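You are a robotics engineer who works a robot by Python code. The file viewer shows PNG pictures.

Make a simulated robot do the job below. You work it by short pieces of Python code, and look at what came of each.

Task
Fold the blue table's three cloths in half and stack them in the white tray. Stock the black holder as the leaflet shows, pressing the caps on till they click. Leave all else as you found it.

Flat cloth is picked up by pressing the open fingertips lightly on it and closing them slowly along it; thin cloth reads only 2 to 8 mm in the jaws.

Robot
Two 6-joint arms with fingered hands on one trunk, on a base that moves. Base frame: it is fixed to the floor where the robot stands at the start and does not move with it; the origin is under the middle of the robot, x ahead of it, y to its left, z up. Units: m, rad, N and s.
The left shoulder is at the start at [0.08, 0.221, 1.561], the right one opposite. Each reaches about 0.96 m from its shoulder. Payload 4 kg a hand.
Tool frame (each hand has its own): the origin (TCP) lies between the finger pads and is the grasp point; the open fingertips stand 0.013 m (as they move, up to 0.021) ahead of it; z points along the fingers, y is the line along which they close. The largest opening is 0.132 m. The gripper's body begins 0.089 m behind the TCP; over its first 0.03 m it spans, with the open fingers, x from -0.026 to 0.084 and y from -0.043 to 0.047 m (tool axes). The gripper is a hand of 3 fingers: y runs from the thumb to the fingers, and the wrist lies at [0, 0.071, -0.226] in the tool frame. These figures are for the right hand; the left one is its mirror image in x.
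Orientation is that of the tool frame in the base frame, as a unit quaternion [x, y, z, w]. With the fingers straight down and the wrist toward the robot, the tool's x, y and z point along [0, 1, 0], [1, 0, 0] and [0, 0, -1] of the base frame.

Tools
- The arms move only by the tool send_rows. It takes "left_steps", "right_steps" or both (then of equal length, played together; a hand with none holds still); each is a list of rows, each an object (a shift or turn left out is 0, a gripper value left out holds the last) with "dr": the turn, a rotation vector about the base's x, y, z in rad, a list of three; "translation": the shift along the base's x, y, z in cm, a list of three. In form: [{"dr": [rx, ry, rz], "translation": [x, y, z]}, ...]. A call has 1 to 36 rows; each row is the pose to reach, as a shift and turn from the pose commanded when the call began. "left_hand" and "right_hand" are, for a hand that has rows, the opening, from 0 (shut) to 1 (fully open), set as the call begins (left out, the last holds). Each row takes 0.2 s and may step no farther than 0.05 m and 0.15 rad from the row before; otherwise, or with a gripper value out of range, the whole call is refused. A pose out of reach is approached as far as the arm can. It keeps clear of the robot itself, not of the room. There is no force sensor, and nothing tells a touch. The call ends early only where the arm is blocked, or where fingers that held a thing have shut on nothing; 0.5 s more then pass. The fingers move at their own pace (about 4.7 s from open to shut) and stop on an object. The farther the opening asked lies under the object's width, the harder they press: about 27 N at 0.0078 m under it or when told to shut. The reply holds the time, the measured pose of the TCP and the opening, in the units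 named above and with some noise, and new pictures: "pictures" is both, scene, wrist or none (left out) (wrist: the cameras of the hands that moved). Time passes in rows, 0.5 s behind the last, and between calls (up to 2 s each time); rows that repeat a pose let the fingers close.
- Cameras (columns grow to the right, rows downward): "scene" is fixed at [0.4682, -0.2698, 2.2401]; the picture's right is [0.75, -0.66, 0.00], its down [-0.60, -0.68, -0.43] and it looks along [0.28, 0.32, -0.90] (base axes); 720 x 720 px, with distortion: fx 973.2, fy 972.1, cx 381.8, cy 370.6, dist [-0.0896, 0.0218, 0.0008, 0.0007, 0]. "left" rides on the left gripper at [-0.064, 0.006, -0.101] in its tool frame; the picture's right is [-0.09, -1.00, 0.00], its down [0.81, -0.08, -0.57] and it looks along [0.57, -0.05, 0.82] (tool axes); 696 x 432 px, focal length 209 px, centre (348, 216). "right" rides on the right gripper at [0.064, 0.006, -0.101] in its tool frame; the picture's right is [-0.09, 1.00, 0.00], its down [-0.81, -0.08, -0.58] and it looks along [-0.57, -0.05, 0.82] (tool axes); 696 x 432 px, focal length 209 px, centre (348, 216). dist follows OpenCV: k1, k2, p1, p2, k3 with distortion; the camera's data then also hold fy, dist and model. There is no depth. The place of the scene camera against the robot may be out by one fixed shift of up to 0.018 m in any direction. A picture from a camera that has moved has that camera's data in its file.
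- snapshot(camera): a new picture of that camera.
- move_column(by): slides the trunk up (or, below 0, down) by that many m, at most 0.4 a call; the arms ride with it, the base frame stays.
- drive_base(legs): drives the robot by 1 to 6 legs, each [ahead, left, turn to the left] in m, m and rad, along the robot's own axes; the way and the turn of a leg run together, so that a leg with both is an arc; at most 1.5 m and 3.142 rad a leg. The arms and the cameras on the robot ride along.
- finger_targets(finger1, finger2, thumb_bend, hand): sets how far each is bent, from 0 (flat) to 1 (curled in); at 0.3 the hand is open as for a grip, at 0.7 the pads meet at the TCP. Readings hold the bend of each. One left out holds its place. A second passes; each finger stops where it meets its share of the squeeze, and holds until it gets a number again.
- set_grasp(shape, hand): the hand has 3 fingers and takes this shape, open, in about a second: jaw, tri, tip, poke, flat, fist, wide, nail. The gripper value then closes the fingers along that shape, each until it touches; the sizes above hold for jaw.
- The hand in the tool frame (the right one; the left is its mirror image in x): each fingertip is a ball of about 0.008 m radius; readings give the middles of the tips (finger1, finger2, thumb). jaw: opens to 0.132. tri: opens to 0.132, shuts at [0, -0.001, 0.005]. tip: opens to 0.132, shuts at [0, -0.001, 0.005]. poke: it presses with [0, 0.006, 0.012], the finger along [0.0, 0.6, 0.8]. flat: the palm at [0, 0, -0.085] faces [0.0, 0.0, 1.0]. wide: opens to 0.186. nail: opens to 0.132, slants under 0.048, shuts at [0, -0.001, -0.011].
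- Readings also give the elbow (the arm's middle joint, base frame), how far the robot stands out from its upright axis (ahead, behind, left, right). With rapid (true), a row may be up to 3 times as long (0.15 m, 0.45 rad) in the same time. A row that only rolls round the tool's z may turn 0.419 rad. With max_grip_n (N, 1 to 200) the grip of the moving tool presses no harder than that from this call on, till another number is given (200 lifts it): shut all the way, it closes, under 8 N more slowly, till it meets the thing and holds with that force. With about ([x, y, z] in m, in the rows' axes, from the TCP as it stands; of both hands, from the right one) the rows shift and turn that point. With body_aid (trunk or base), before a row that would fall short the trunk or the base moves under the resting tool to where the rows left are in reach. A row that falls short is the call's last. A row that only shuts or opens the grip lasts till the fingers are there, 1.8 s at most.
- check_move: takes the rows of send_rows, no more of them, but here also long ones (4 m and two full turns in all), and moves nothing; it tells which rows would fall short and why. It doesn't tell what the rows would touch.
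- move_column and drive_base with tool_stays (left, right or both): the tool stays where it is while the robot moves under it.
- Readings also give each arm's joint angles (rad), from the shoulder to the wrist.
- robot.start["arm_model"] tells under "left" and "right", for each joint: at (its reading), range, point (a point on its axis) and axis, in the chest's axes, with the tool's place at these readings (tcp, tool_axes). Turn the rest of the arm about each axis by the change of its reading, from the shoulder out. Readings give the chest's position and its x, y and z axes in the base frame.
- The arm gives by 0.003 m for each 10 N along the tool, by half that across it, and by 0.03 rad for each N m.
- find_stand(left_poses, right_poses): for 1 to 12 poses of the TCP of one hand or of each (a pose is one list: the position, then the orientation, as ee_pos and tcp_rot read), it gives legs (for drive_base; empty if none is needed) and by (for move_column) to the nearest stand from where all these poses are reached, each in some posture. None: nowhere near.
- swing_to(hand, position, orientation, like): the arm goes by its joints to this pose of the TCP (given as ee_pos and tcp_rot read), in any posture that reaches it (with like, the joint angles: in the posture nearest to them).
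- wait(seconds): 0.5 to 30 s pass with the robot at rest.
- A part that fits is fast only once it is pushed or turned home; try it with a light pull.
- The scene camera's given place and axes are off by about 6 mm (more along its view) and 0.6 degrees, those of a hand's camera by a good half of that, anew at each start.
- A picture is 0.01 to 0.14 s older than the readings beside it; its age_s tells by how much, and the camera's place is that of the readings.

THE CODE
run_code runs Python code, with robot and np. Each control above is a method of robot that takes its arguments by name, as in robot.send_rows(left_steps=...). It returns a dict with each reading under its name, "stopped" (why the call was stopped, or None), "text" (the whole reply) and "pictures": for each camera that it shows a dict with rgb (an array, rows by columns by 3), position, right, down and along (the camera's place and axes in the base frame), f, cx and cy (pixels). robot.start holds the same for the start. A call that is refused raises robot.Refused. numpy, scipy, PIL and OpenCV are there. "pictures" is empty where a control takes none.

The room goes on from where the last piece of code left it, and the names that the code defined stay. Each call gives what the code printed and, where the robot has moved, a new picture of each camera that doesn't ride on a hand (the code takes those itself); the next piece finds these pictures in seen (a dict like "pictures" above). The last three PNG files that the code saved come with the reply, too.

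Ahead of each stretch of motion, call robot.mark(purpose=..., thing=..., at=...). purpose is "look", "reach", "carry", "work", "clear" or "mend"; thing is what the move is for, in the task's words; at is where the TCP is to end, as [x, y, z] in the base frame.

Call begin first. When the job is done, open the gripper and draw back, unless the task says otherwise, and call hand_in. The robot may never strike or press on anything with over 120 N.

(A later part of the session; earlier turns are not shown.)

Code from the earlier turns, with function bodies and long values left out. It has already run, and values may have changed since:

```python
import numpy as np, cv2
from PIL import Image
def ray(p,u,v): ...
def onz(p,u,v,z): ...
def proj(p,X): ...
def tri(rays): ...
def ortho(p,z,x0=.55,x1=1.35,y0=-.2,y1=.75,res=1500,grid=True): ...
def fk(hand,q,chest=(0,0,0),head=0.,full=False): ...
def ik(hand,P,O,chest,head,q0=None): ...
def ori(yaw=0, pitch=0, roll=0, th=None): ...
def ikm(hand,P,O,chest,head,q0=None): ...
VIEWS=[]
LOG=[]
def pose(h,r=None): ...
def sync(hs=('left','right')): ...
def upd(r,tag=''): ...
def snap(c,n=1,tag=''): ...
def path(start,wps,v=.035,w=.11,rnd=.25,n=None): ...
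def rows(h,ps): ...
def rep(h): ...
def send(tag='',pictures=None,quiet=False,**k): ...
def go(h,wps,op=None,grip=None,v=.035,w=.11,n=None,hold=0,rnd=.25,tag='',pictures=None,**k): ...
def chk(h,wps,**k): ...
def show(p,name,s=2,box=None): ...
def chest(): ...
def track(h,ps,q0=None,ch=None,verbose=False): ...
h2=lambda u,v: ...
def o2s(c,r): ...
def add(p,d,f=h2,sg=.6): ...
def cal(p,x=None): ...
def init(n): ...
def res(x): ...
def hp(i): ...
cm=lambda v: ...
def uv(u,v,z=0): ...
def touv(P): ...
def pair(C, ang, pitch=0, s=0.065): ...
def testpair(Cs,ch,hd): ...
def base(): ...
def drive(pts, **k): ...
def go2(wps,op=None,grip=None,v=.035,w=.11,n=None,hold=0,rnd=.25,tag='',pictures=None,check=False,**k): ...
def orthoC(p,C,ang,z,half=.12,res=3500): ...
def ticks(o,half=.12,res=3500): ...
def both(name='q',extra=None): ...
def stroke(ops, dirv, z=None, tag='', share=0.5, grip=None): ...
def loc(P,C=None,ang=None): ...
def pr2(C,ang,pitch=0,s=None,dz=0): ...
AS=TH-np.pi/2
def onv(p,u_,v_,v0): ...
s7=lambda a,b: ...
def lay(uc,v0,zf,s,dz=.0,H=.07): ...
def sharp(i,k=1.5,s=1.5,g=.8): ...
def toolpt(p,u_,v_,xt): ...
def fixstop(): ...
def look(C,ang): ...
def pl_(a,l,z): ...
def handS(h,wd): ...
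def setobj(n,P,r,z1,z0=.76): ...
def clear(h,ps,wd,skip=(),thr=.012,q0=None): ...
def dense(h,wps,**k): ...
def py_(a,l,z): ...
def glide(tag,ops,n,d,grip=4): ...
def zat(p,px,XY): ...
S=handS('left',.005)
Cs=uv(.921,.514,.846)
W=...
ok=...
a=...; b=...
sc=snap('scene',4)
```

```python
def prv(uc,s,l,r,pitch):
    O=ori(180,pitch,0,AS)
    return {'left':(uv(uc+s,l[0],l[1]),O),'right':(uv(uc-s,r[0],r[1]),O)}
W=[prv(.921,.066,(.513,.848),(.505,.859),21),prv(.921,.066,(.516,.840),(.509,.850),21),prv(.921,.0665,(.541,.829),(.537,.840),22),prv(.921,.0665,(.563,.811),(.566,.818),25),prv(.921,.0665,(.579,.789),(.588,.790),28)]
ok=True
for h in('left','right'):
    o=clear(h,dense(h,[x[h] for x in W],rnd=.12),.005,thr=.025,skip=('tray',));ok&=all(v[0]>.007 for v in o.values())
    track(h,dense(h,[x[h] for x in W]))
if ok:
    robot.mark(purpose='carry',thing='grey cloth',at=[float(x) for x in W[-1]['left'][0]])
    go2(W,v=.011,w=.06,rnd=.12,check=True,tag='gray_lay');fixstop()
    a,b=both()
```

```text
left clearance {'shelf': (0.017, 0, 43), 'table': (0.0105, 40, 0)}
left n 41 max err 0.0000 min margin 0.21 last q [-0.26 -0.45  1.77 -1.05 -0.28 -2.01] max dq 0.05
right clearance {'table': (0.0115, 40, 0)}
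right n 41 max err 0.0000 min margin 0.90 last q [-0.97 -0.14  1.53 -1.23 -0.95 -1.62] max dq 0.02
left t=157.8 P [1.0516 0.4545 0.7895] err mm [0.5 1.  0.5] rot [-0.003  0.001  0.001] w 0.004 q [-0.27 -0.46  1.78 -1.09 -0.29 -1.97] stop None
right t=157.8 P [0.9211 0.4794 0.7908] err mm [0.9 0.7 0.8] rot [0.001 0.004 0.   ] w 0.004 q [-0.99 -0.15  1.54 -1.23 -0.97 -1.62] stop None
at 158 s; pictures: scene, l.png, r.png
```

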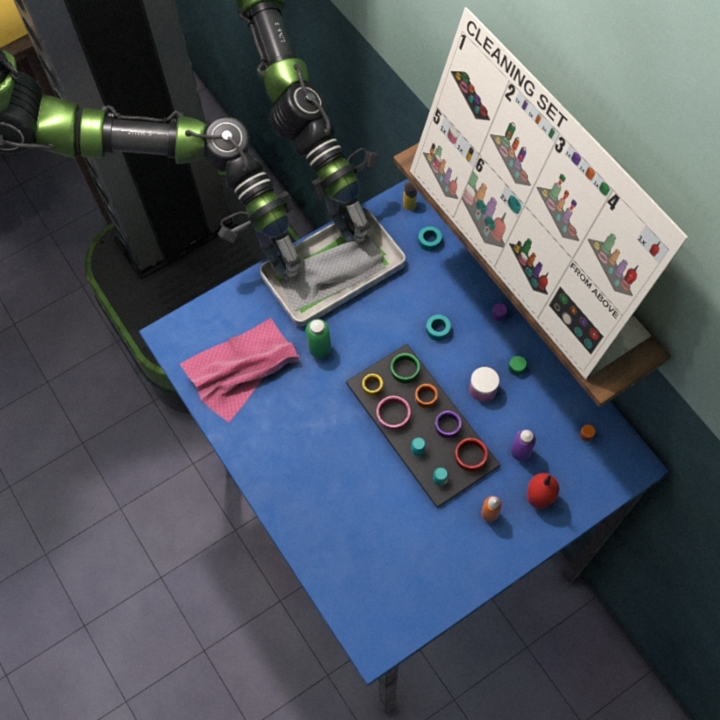

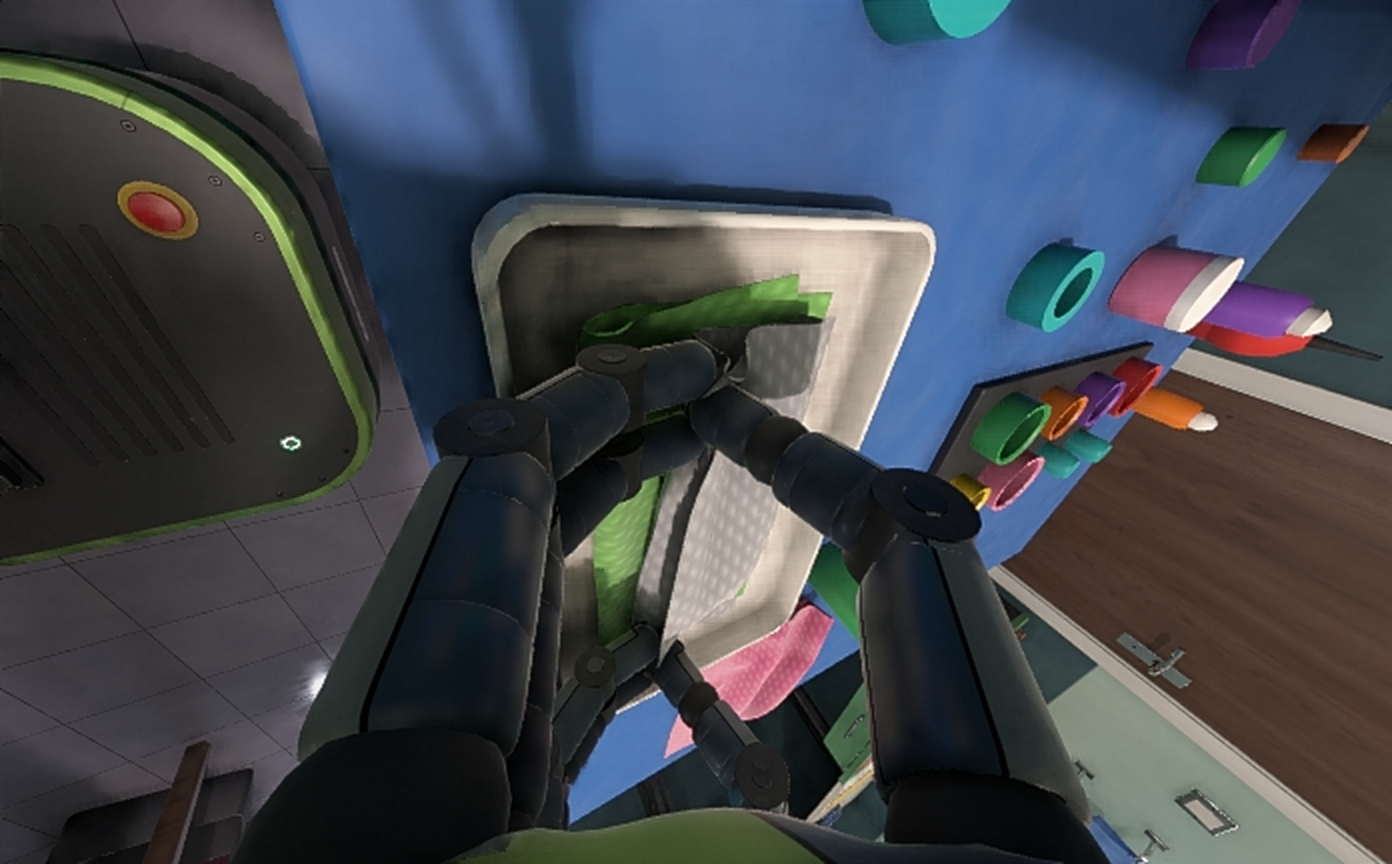

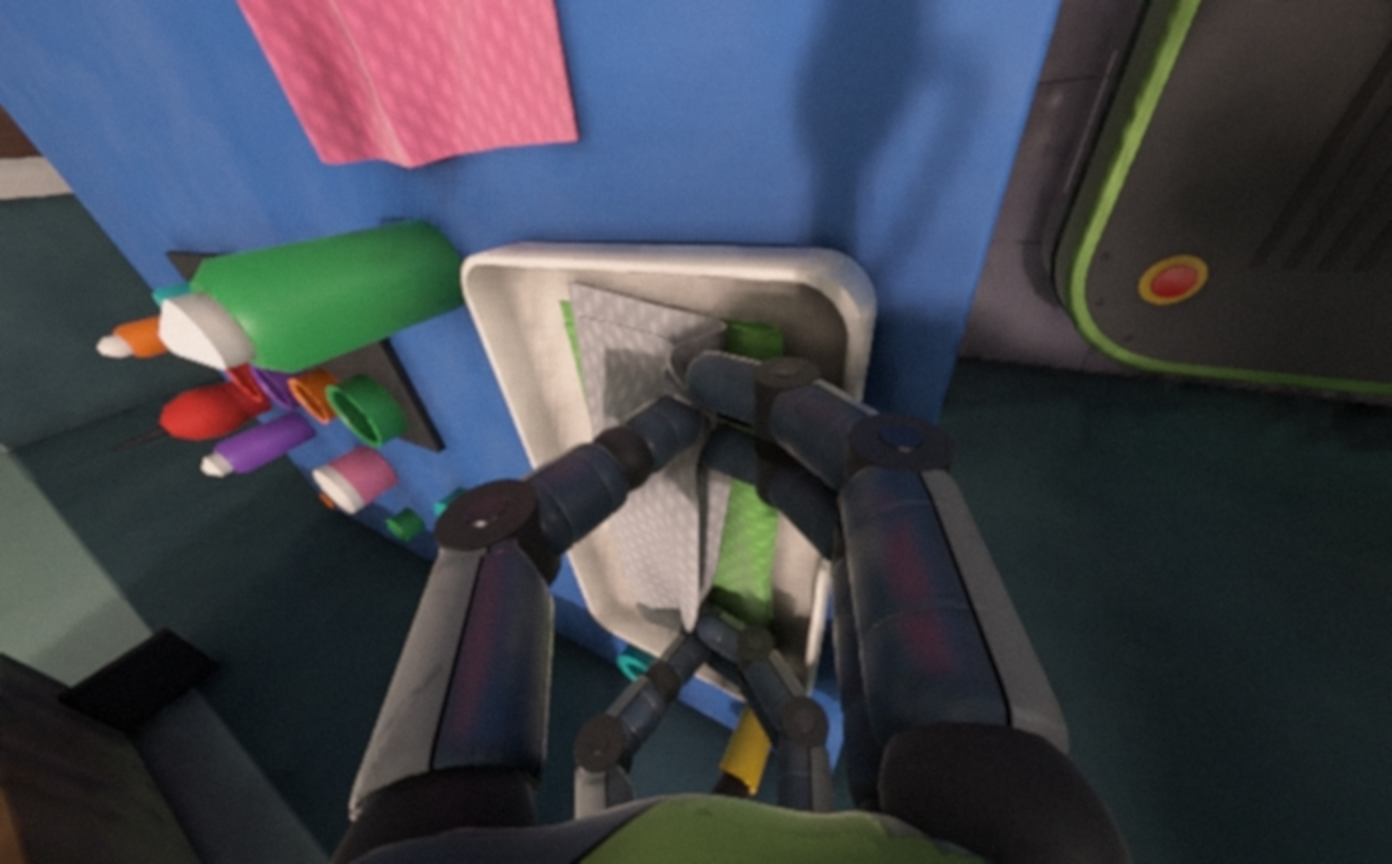

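```python
robot.mark(purpose='clear',thing='grey cloth',at=[float(x) for x in uv(.985,.62,.845)])
go2([prv(.921,.0665,(.579,.791),(.585,.791),12)],n=4,op=.125,hold=1,grip=200,tag='gray_open');fixstop()
a,b=look(uv(.921,.56),AS)
```

```text
left t=159.1 P [1.0517 0.4543 0.7918] err mm [0.6 0.8 0.8] rot [-0.001  0.005 -0.   ] w 0.0172 q [-0.2  -0.37  1.84 -0.28 -0.6  -2.78] stop None
right t=159.1 P [0.9204 0.476  0.792 ] err mm [0.6 0.3 1. ] rot [ 0.003  0.003 -0.002] w 0.0176 q [-0.85 -0.08  1.6  -0.79 -0.99 -2.02] stop None
left [-0.0199  0.067 ] 0.7918 0.0172 [ 0.0173  0.017  -0.0166]
right [-0.0253 -0.066 ] 0.792 0.0176 [ 0.0162  0.0161 -0.0186]
at 159 s; pictures: scene, q.png, cmp2.png
```

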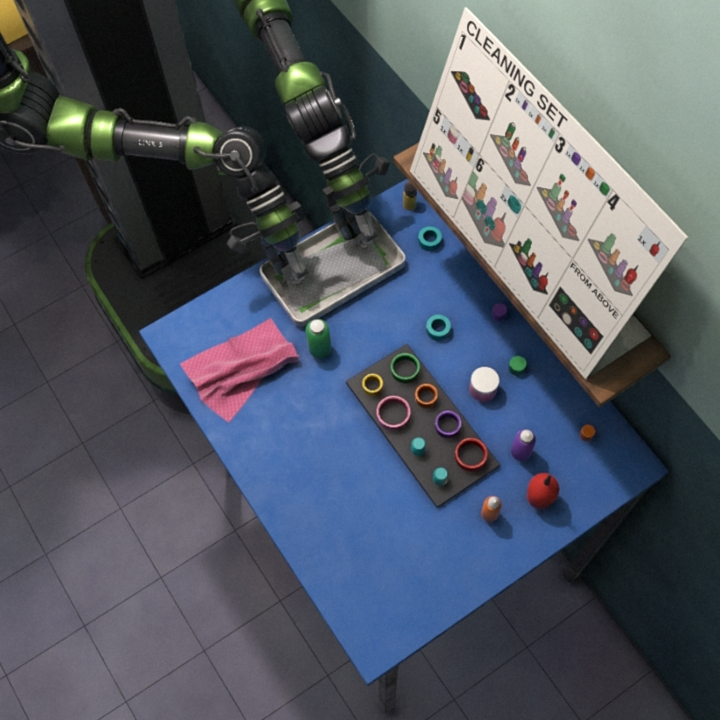

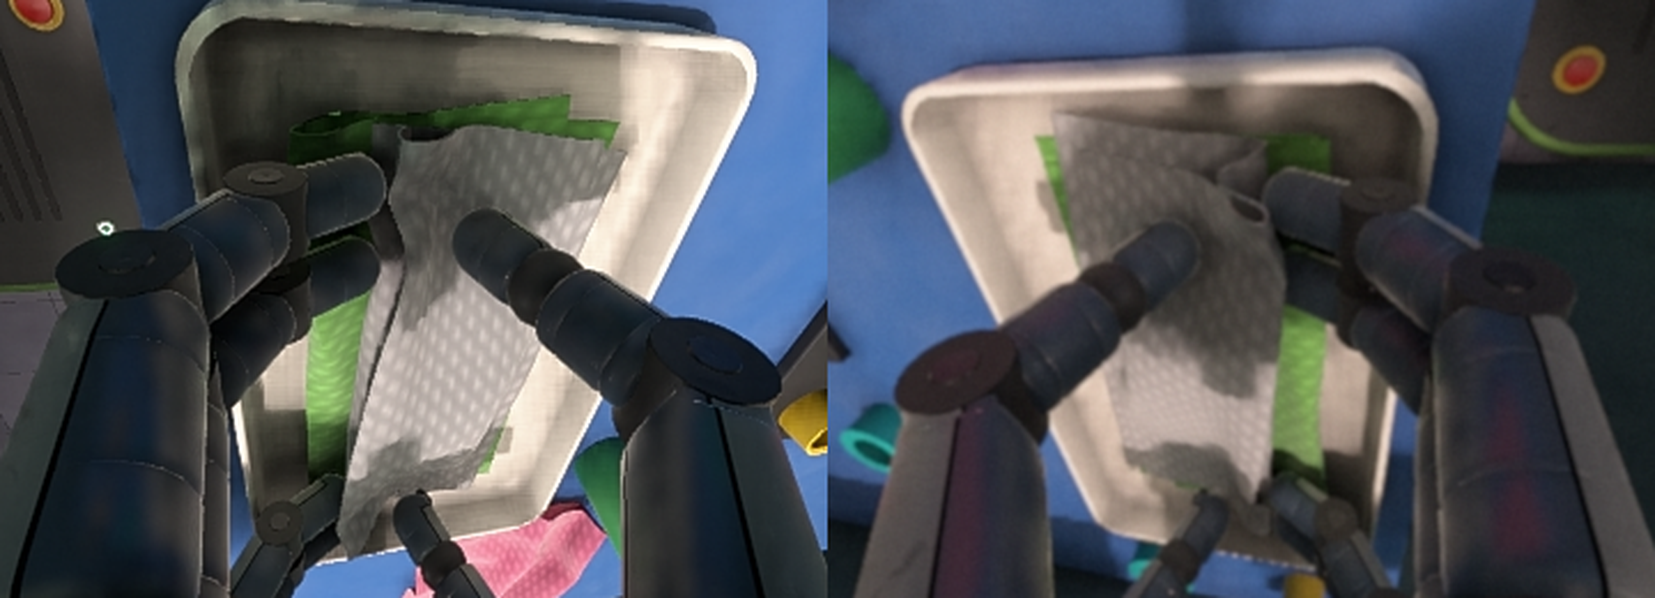

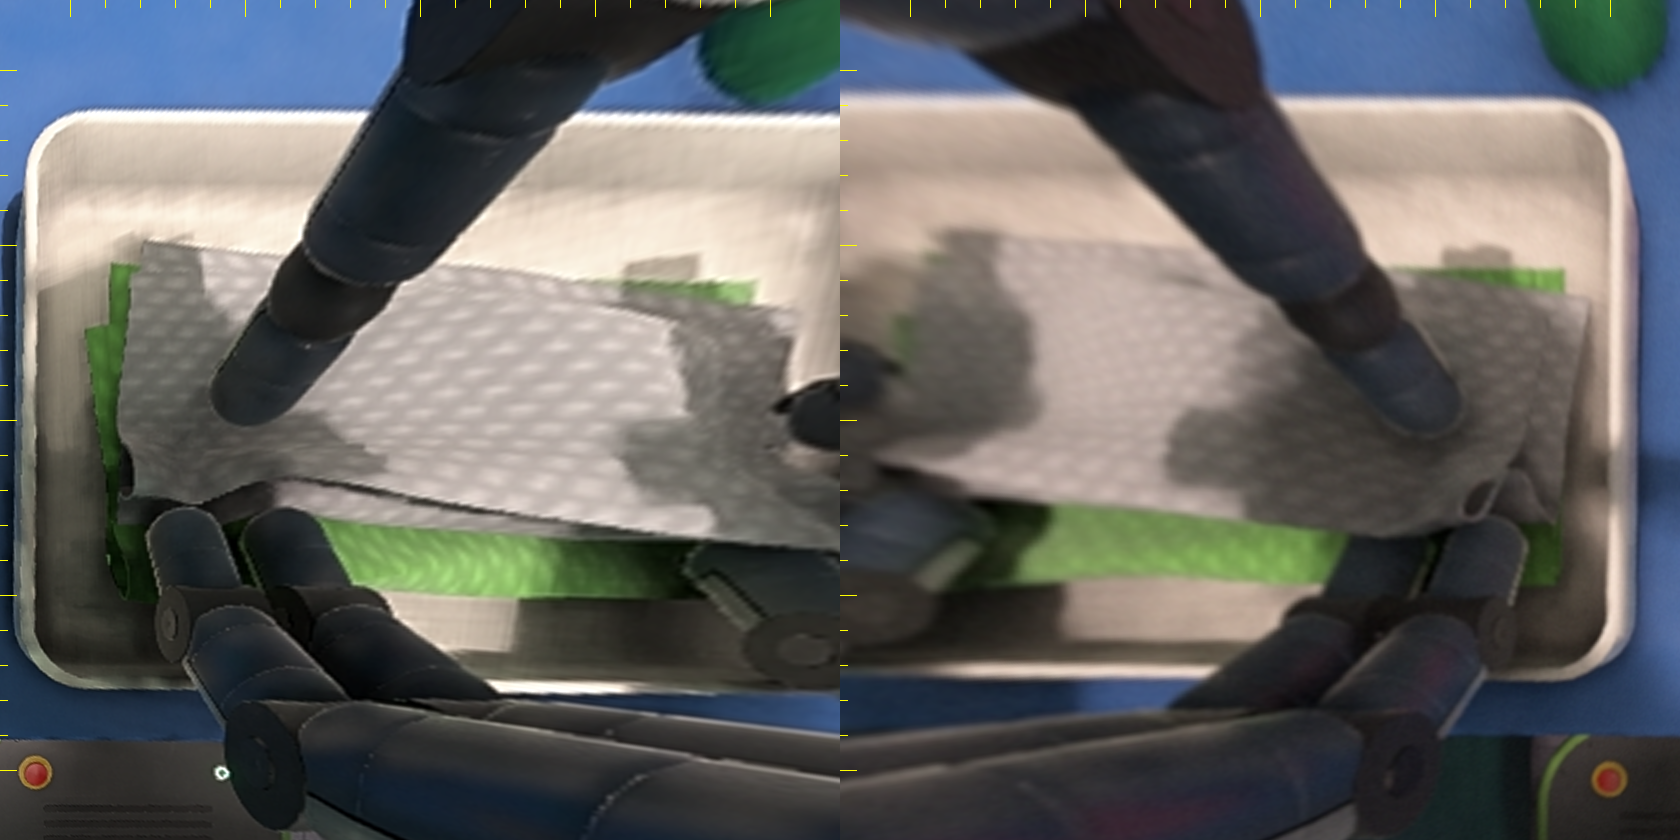

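```python
a=snap('left',6);b=snap('right',10)
A=Image.fromarray(sharp(a['rgb'],1,1.2,.6)).crop((300,135,420,350)).resize((720,1290),Image.BICUBIC)
B=Image.fromarray(sharp(b['rgb'],2,1.5,.6)).crop((290,135,410,350)).resize((720,1290),Image.BICUBIC)
Image.fromarray(np.hstack([np.array(A),np.array(B)])).save('z.png')
```

```text
at 159 s; pictures: z.png
```

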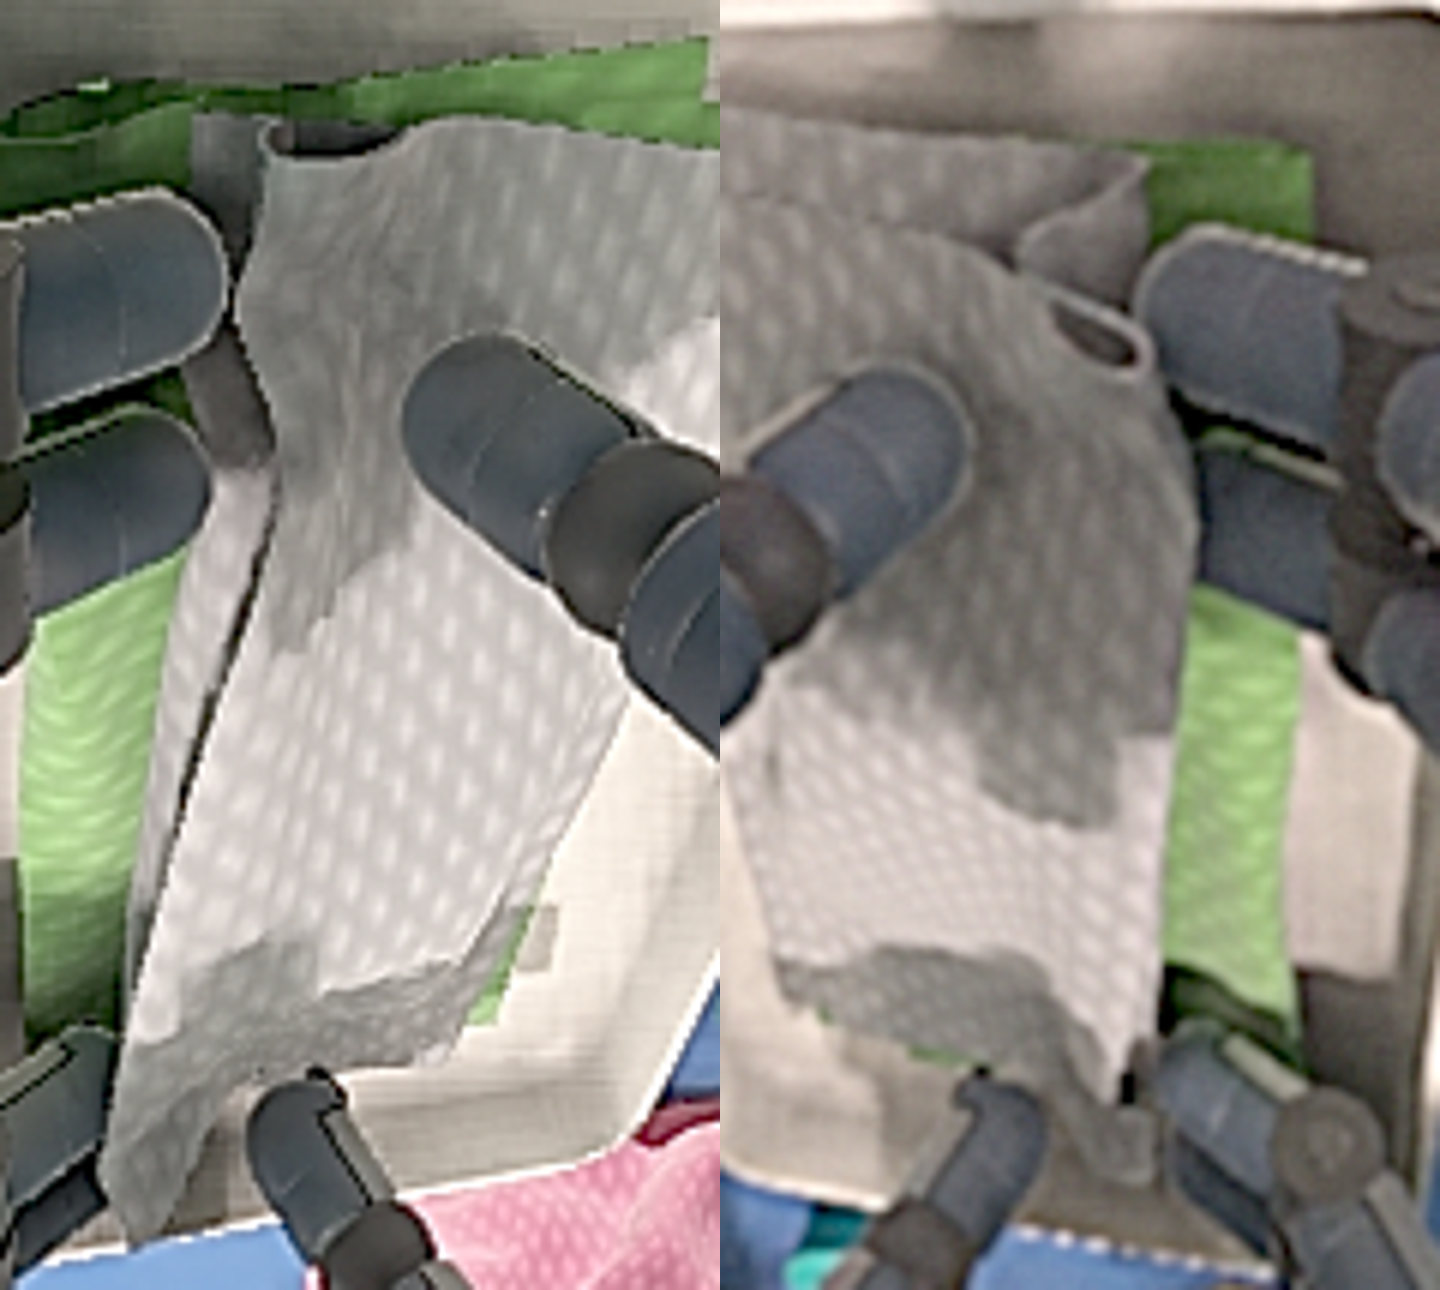

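```python
idxs=[i for i,p in enumerate(VIEWS) if p['cam']!='scene' and .8<touv(p['tool'][0])[0] and touv(p['tool'][0])[1]>.55]
print([(i,VIEWS[i]['cam'],touv(VIEWS[i]['tool'][0]).round(3).tolist(),round(VIEWS[i]['tool'][0][2],3),VIEWS[i]['tips'][0,1]) for i in idxs])
sel=idxs[:6]
ims=[np.array(Image.fromarray(sharp(VIEWS[i]['rgb'],1,1.2,.7)).crop((270,120,430,350)).resize((480,690),Image.BICUBIC)) for i in sel]
Image.fromarray(np.vstack([np.hstack(ims[0::2]),np.hstack(ims[1::2])])).save('z.png')
```

```text
[(46, 'left', [0.878, 0.576], np.float64(0.897), np.float64(0.005)), (49, 'left', [0.983, 0.581], np.float64(0.784), np.float64(0.005)), (50, 'right', [0.86, 0.583], np.float64(0.786), np.float64(0.0043)), (52, 'right', [0.86, 0.583], np.float64(0.786), np.float64(0.0043)), (54, 'left', [0.983, 0.58], np.float64(0.787), np.float64(0.017)), (55, 'right', [0.86, 0.58], np.float64(0.787), np.float64(0.0156)), (56, 'left', [0.98, 0.62], np.float64(0.84), np.float64(0.017)), (57, 'right', [0.857, 0.62], np.float64(0.84), np.float64(0.0156)), (128, 'left', [0.988, 0.58], np.float64(0.79), np.float64(0.0055)), (129, 'right', [0.855, 0.589], np.float64(0.791), np.float64(0.0076)), (130, 'left', [0.988, 0.58], np.float64(0.792), np.float64(0.0173)), (131, 'right', [0.855, 0.585], np.float64(0.792), np.float64(0.0162)), (132, 'left', [0.988, 0.58], np.float64(0.792), np.float64(0.0173)), (133, 'right', [0.855, 0.585], np.float64(0.792), np.float64(0.0162))]
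at 159 s; pictures: z.png
```

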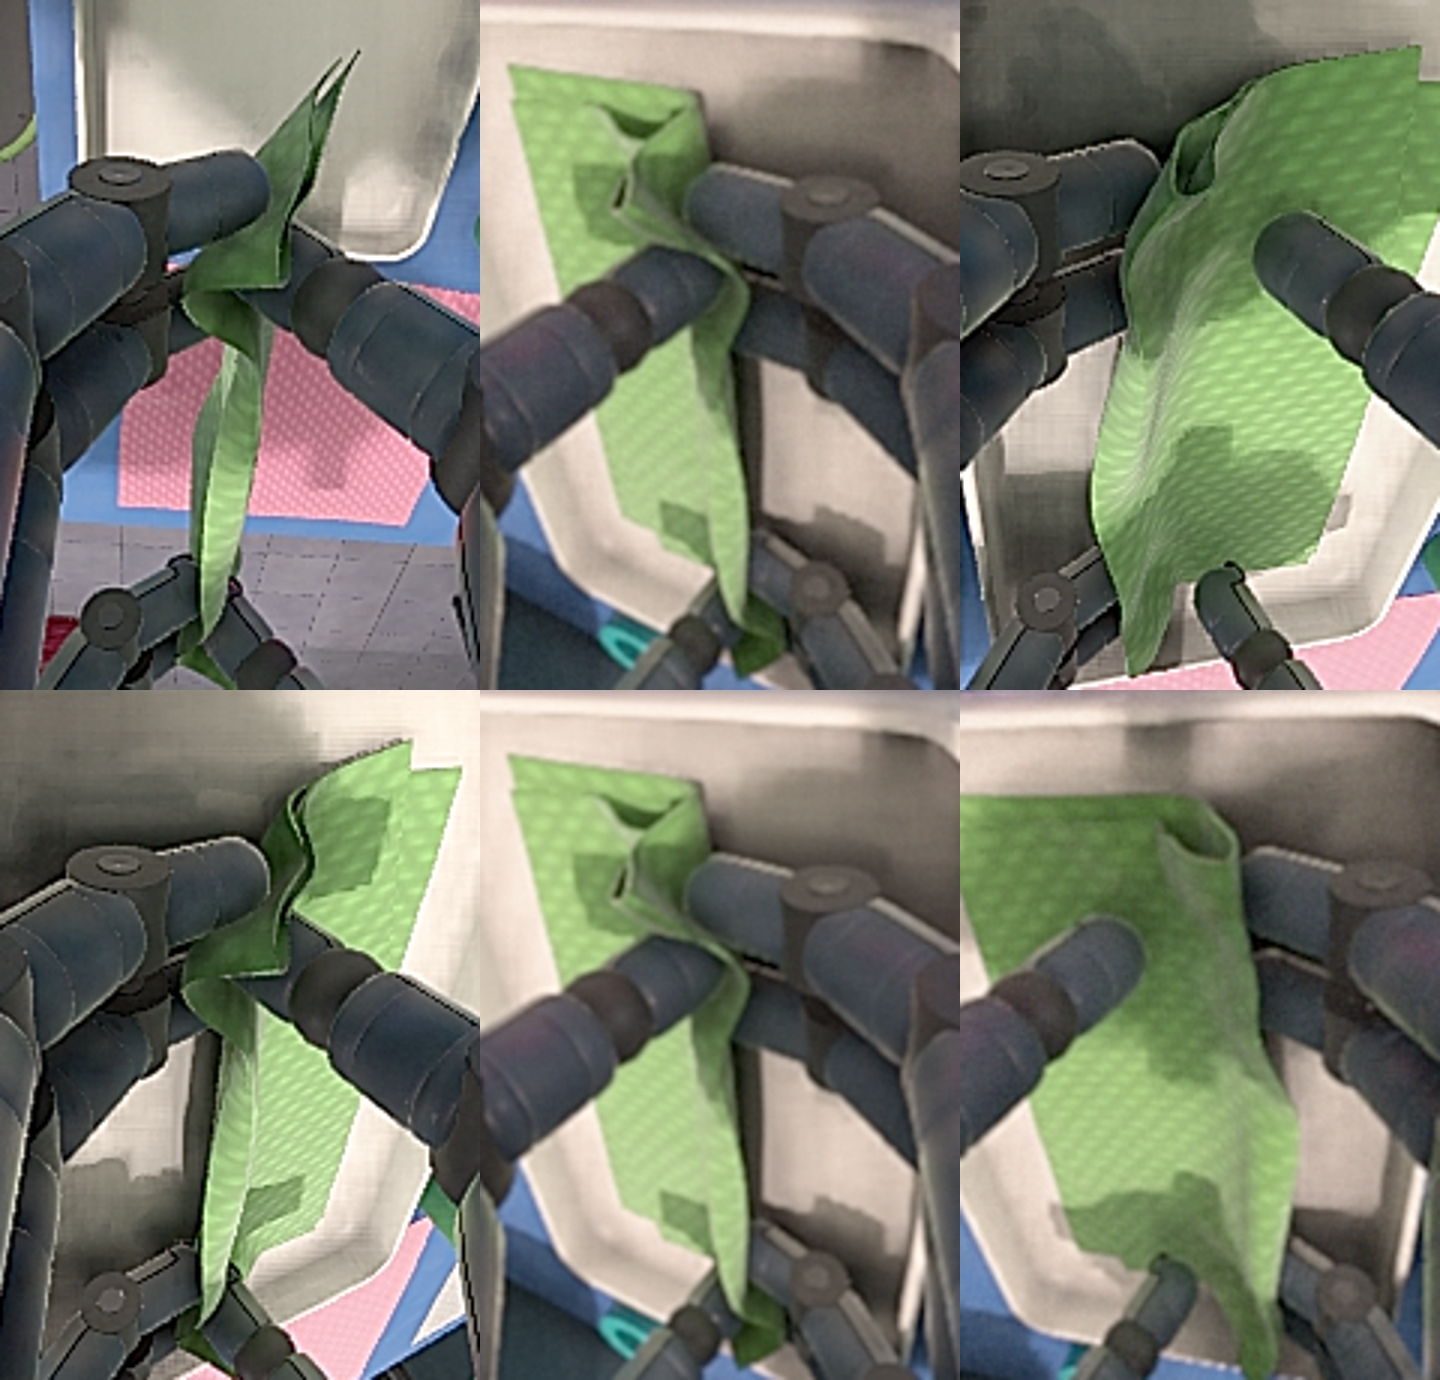

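```python
W=[prv(.921,.0665,(.592,.795),(.596,.797),3),prv(.921,.0665,(.611,.803),(.613,.804),0),prv(.918,.0665,(.62,.84),(.62,.84),3)]
for h in('left','right'): clear(h,dense(h,[x[h] for x in W],rnd=.15),.017,thr=.02)
go2(W,v=.012,w=.08,rnd=.15,check=True,tag='gray_release');fixstop()
a,b=look(uv(.921,.56),AS)
```

```text
left clearance {'tray': (-0.0123, 0, 0), 'table': (0.0135, 0, 0)}
right clearance {'tray': (-0.0123, 0, 0), 'table': (0.0135, 0, 0)}
left t=161.4 P [1.0536 0.4951 0.8409] err mm [0.5 0.6 0.9] rot [0.    0.003 0.001] w 0.0172 q [-0.23 -0.4   2.06 -0.19 -0.93 -2.86] stop None
right t=161.4 P [0.9219 0.5117 0.8411] err mm [0.8 0.9 1.1] rot [0.005 0.005 0.001] w 0.0176 q [-0.85 -0.1   1.81 -0.58 -1.22 -2.23] stop None
left [-0.0606  0.0639] 0.8409 0.0172 [ 0.0173  0.017  -0.0166]
right [-0.0609 -0.0688] 0.8411 0.0176 [ 0.0162  0.0161 -0.0186]
at 161 s; pictures: scene, q.png, cmp2.png
```

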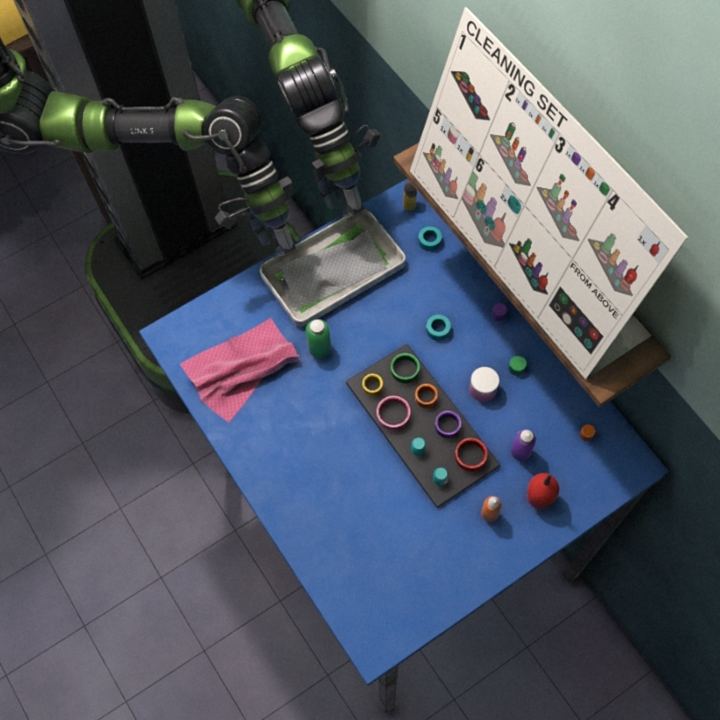

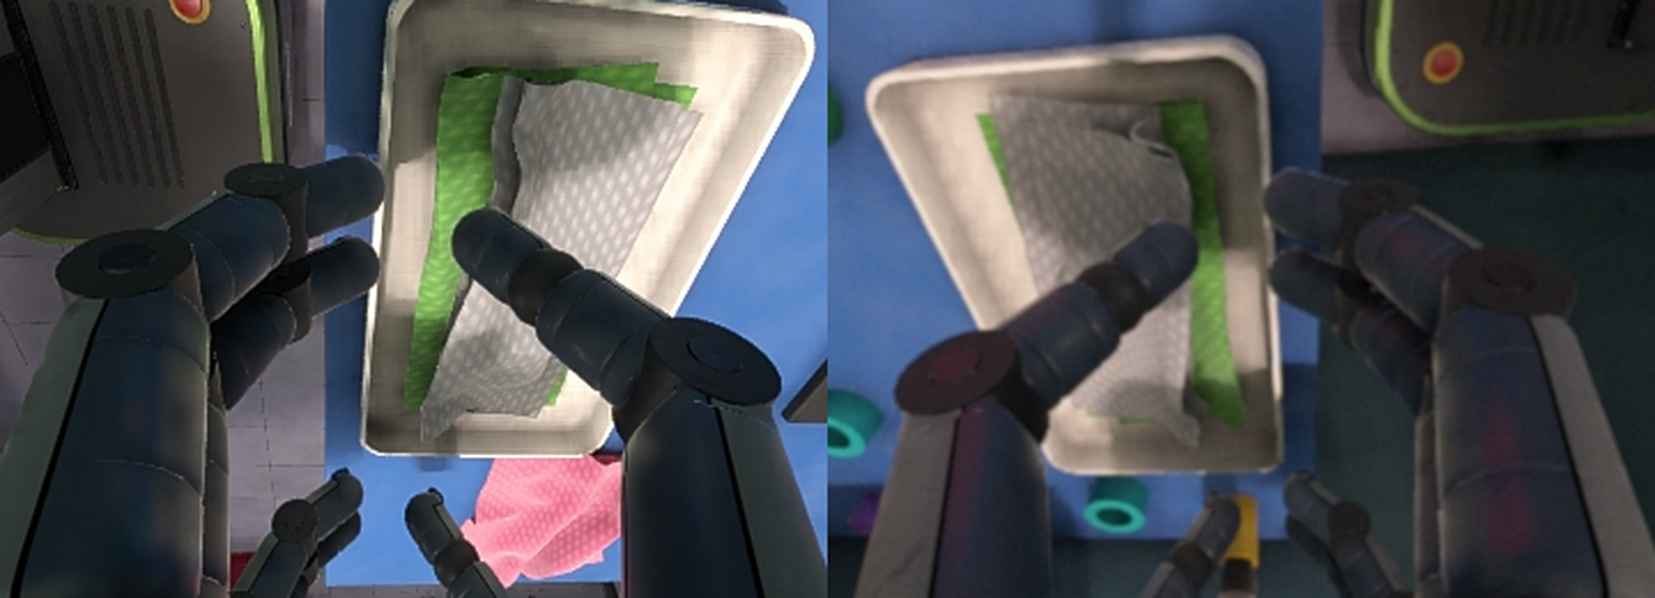

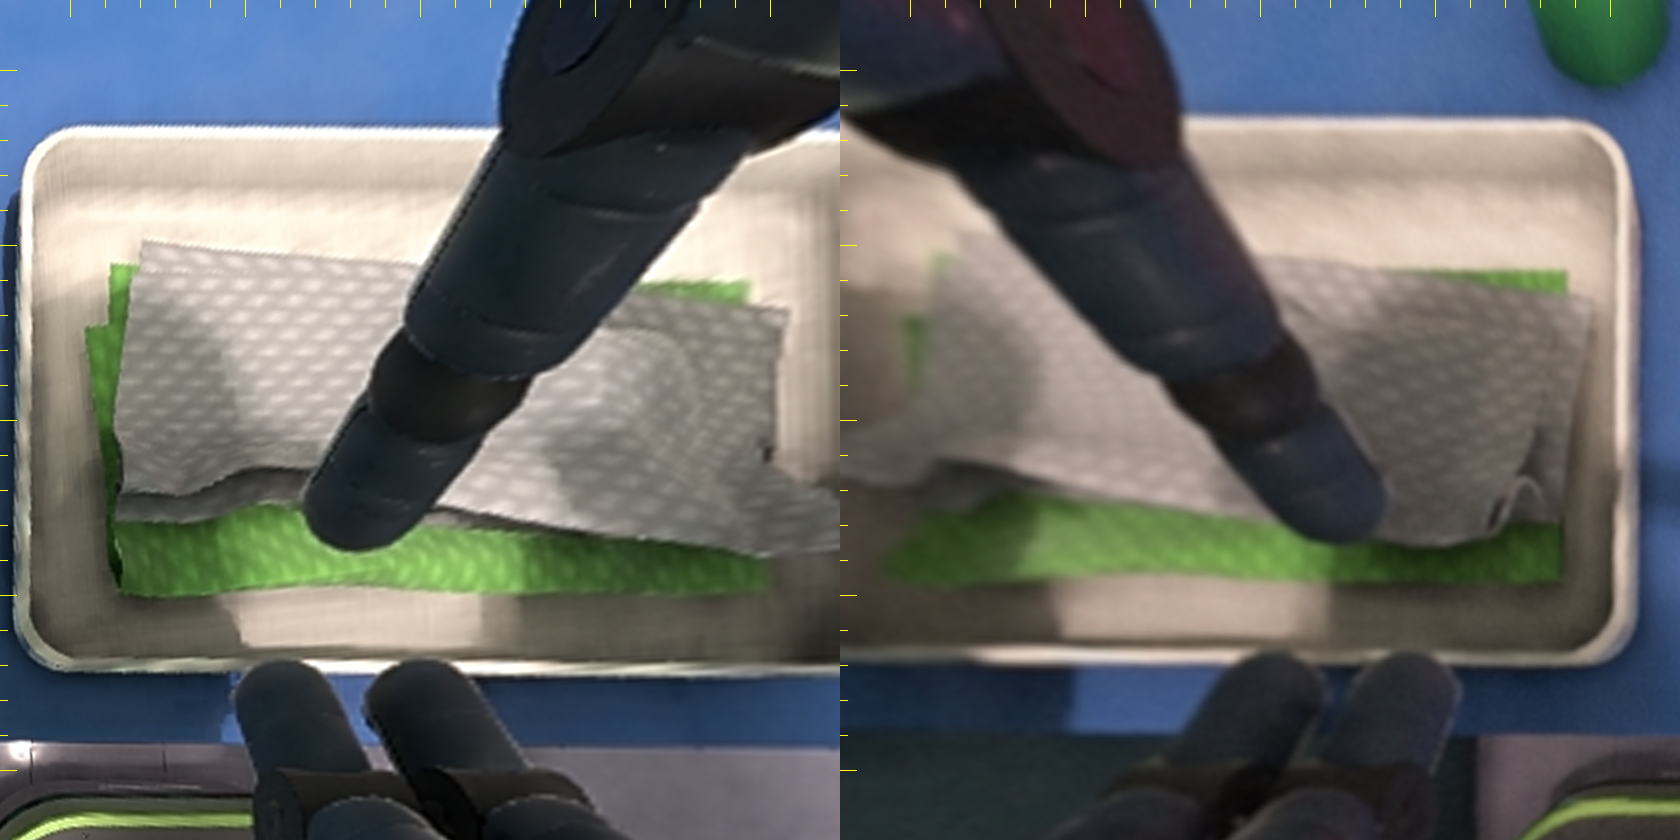

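```python
a=snap('left',8);b=snap('right',12);L40,R40=a,b
bl=(335,120,435,300);br=(270,130,370,310)
A=Image.fromarray(sharp(a['rgb'],1,1.2,.65)).crop(bl).resize((800,1440),Image.BICUBIC)
B=Image.fromarray(sharp(b['rgb'],2,1.5,.65)).crop(br).resize((800,1440),Image.BICUBIC)
Image.fromarray(np.hstack([np.array(A),np.array(B)])).save('z.png')
sc=snap('scene',8);show(sharp(sc['rgb'],1,1.2,.7),'s',8,(255,205,410,330))
```

```text
at 161 s; pictures: z.png, s.png
```

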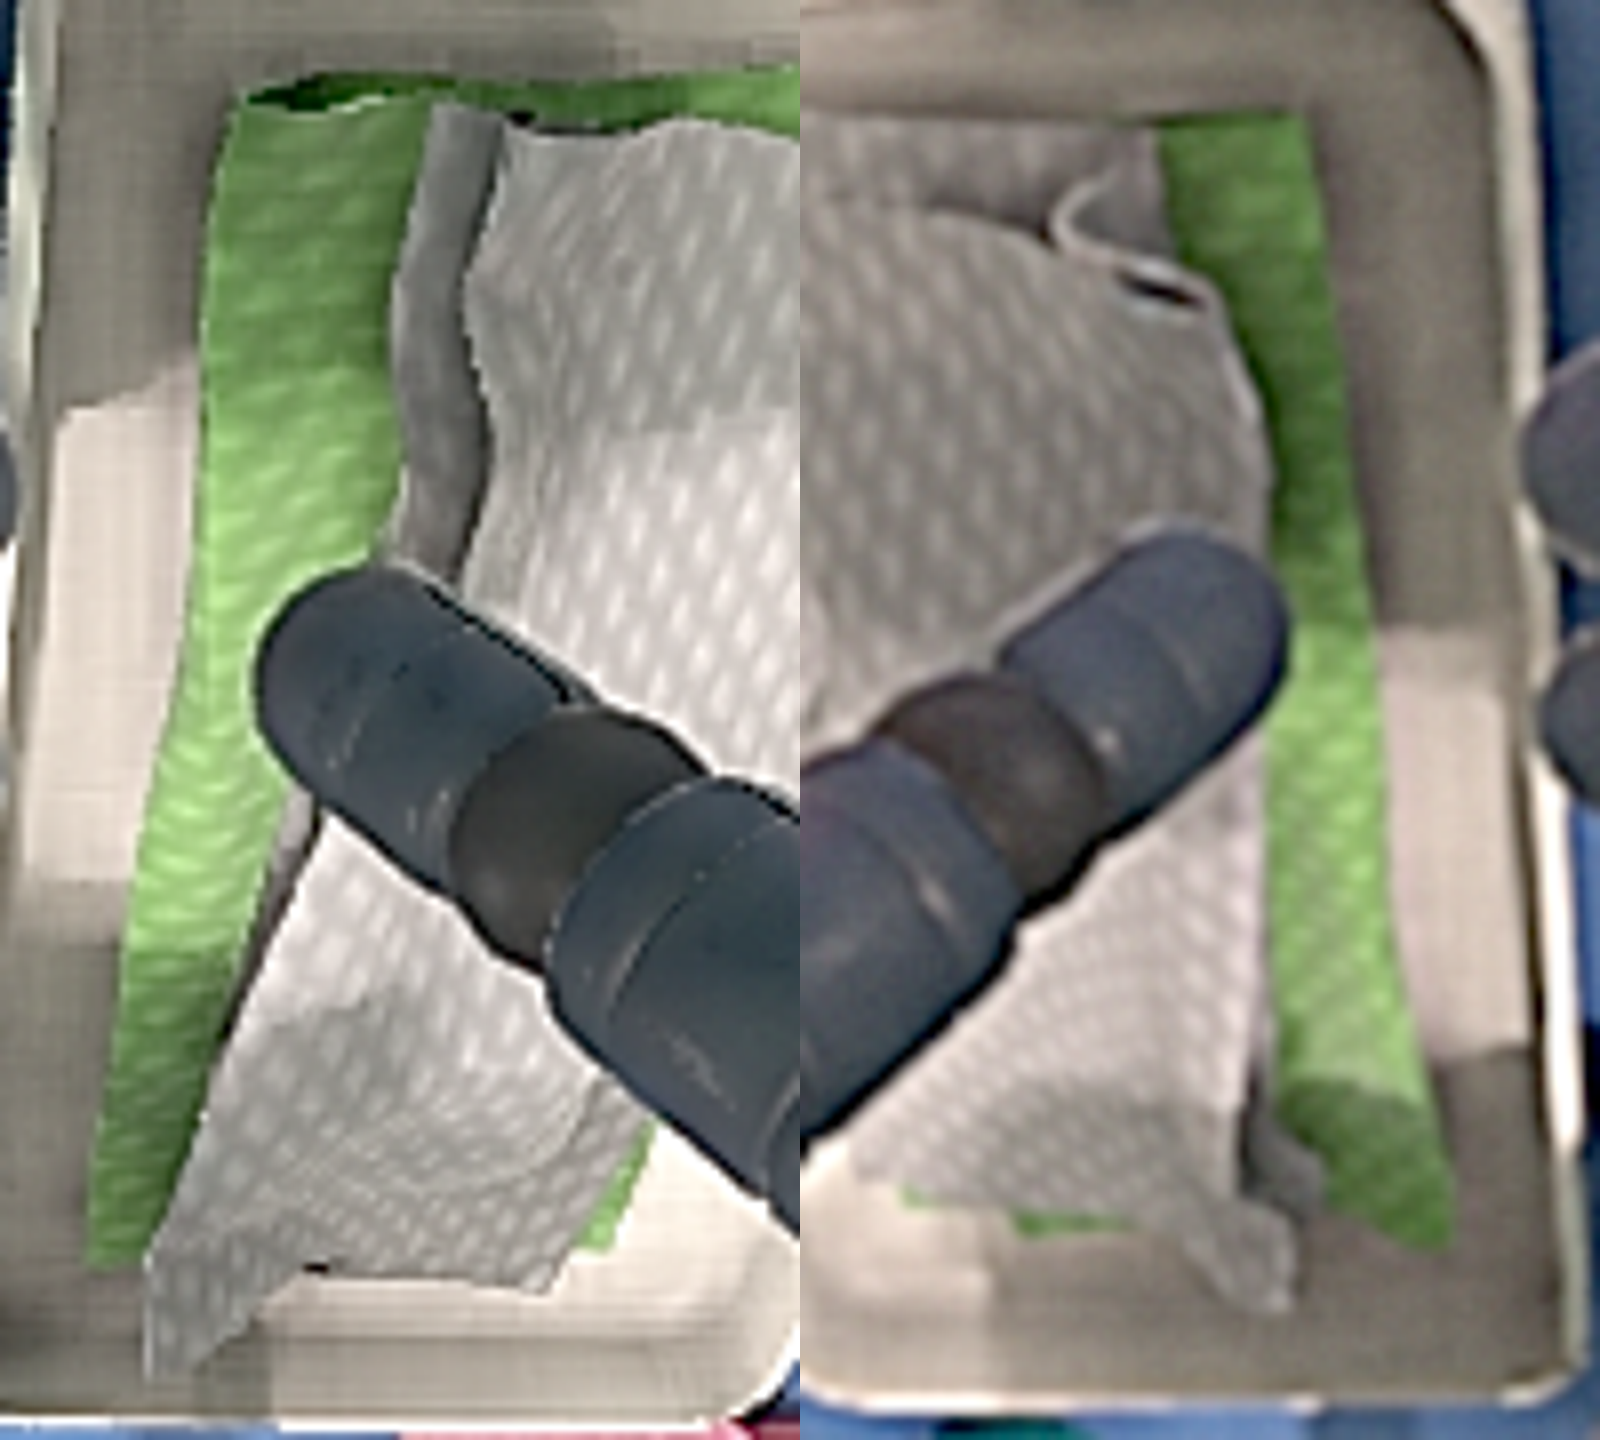

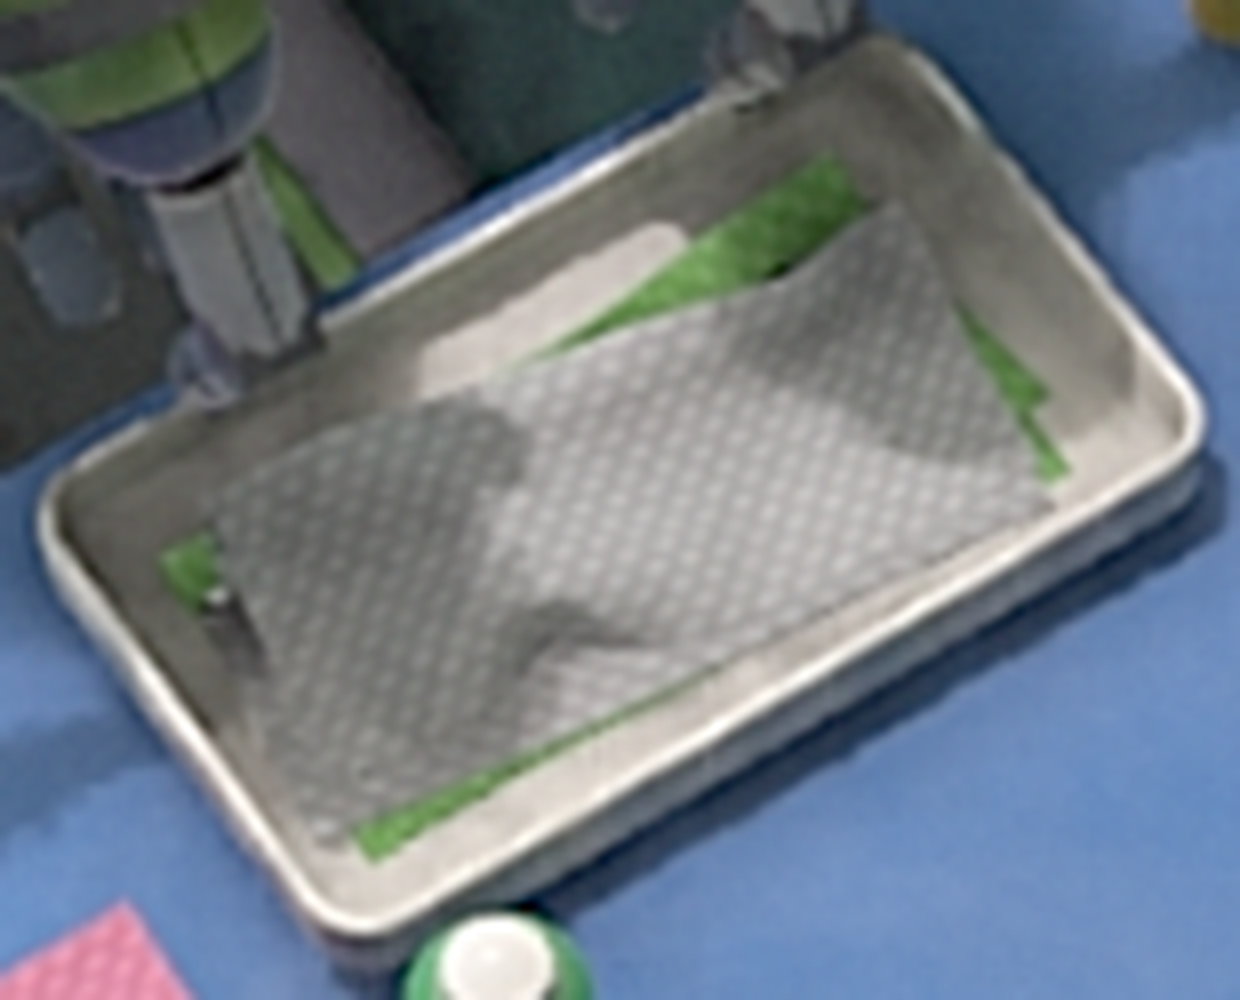

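```python
def T2(pl,pr,a=a,b=b):
    X,e=tri([ray(cal(a),bl[0]+pl[0]/8-.5,bl[1]+pl[1]/8-.5),ray(cal(b),br[0]+(pr[0]-800)/8-.5,br[1]+pr[1]/8-.5)]);return touv(X),round(X[2],4),np.round(e,4)
print('left crest',T2((505,135),(1290,1310)))
print('left bulge',T2((432,102),(1325,1190)))
print('right crest',T2((150,1385),(1210,310)))
print('green crease left',T2((240,105),(1448,1245)))
print('green crease right',T2((92,1265),(1303,115)))
print('grey R corner',touv(onz(cal(a),bl[0]+550/8,bl[1]+1290/8,.766)))
# crest line from the scene camera against the left camera
for pl in[(465,290),(492,440),(465,590),(320,830),(230,1040),(180,1180)]:
    print(pl,[(z,touv(onz(cal(a),bl[0]+pl[0]/8-.5,bl[1]+pl[1]/8-.5,z)).round(3).tolist()) for z in(.775,.785,.795)])
for pr in[(1255,400),(1272,480),(1262,800),(1250,1000),(1235,1170)]:
    print(pr,[(z,touv(onz(cal(b),br[0]+(pr[0]-800)/8-.5,br[1]+pr[1]/8-.5,z)).round(3).tolist()) for z in(.775,.785,.795)])
for ps in[(215,500),(330,432),(450,398),(560,355),(760,285),(890,200)]:
    print(ps,[(z,touv(onz(cal(sc),255+ps[0]/8-.5,205+ps[1]/8-.5,z)).round(3).tolist()) for z in(.775,.785,.795)])
```

```text
left crest (array([1.0108, 0.5851]), np.float64(0.786), array([0.0026, 0.0026]))
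left bulge (array([1.0086, 0.588 ]), np.float64(0.7653), array([0.0016, 0.0016]))
right crest (array([0.8419, 0.6015]), np.float64(0.7996), array([0.0014, 0.0014]))
green crease left (array([1.0093, 0.609 ]), np.float64(0.7761), array([0.0018, 0.0018]))
green crease right (array([0.8329, 0.608 ]), np.float64(0.7718), array([0.001, 0.001]))
grey R corner [0.8198 0.5288]
(465, 290) [(0.775, [0.993, 0.585]), (0.785, [0.996, 0.588]), (0.795, [1.0, 0.591])]
(492, 440) [(0.775, [0.977, 0.578]), (0.785, [0.981, 0.582]), (0.795, [0.985, 0.585])]
(465, 590) [(0.775, [0.958, 0.577]), (0.785, [0.964, 0.581]), (0.795, [0.969, 0.584])]
(320, 830) [(0.775, [0.923, 0.588]), (0.785, [0.931, 0.591]), (0.795, [0.938, 0.594])]
(230, 1040) [(0.775, [0.886, 0.595]), (0.785, [0.896, 0.597]), (0.795, [0.905, 0.6])]
(180, 1180) [(0.775, [0.857, 0.598]), (0.785, [0.868, 0.6]), (0.795, [0.88, 0.603])]
(1255, 400) [(0.775, [0.862, 0.598]), (0.785, [0.858, 0.6]), (0.795, [0.853, 0.602])]
(1272, 480) [(0.775, [0.872, 0.598]), (0.785, [0.867, 0.6]), (0.795, [0.862, 0.602])]
(1262, 800) [(0.775, [0.919, 0.59]), (0.785, [0.911, 0.593]), (0.795, [0.903, 0.595])]
(1250, 1000) [(0.775, [0.955, 0.583]), (0.785, [0.945, 0.586]), (0.795, [0.935, 0.589])]
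(1235, 1170) [(0.775, [0.992, 0.575]), (0.785, [0.979, 0.579]), (0.795, [0.967, 0.582])]
(215, 500) [(0.775, [0.849, 0.61]), (0.785, [0.847, 0.605]), (0.795, [0.845, 0.599])]
(330, 432) [(0.775, [0.879, 0.611]), (0.785, [0.877, 0.605]), (0.795, [0.874, 0.599])]
(450, 398) [(0.775, [0.905, 0.603]), (0.785, [0.902, 0.597]), (0.795, [0.9, 0.592])]
(560, 355) [(0.775, [0.931, 0.598]), (0.785, [0.928, 0.593]), (0.795, [0.925, 0.587])]
(760, 285) [(0.775, [0.976, 0.588]), (0.785, [0.973, 0.583]), (0.795, [0.97, 0.578])]
(890, 200) [(0.775, [1.012, 0.59]), (0.785, [1.009, 0.585]), (0.795, [1.005, 0.579])]
at 161 s; pictures: none, as the robot has not moved
```

```python
O0=ori(180,0,0,AS)
P=uv(.860,.5905,.7905)
robot.mark(purpose='mend',thing='grey cloth',at=[float(x) for x in P])
go('right',[(uv(.860,.592,.812),O0),(P,O0)],op=.027/.132,v=.012,rnd=.15,tag='gm1');fixstop()
a,b=look(uv(.921,.56),AS)
```

```text
right t=163.4 P [0.9267 0.4812 0.7918] err mm [0.7 0.7 1.3] rot [-0.    -0.002  0.001] w 0.0272 q [-0.78 -0.01  1.58 -0.53 -1.09 -2.23] stop None
left [-0.0607  0.064 ] 0.8408 0.0172 [ 0.0173  0.017  -0.0166]
right [-0.0313 -0.0603] 0.7918 0.0272 [ 0.0212  0.0205 -0.023 ]
at 163 s; pictures: scene, q.png, cmp2.png
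```

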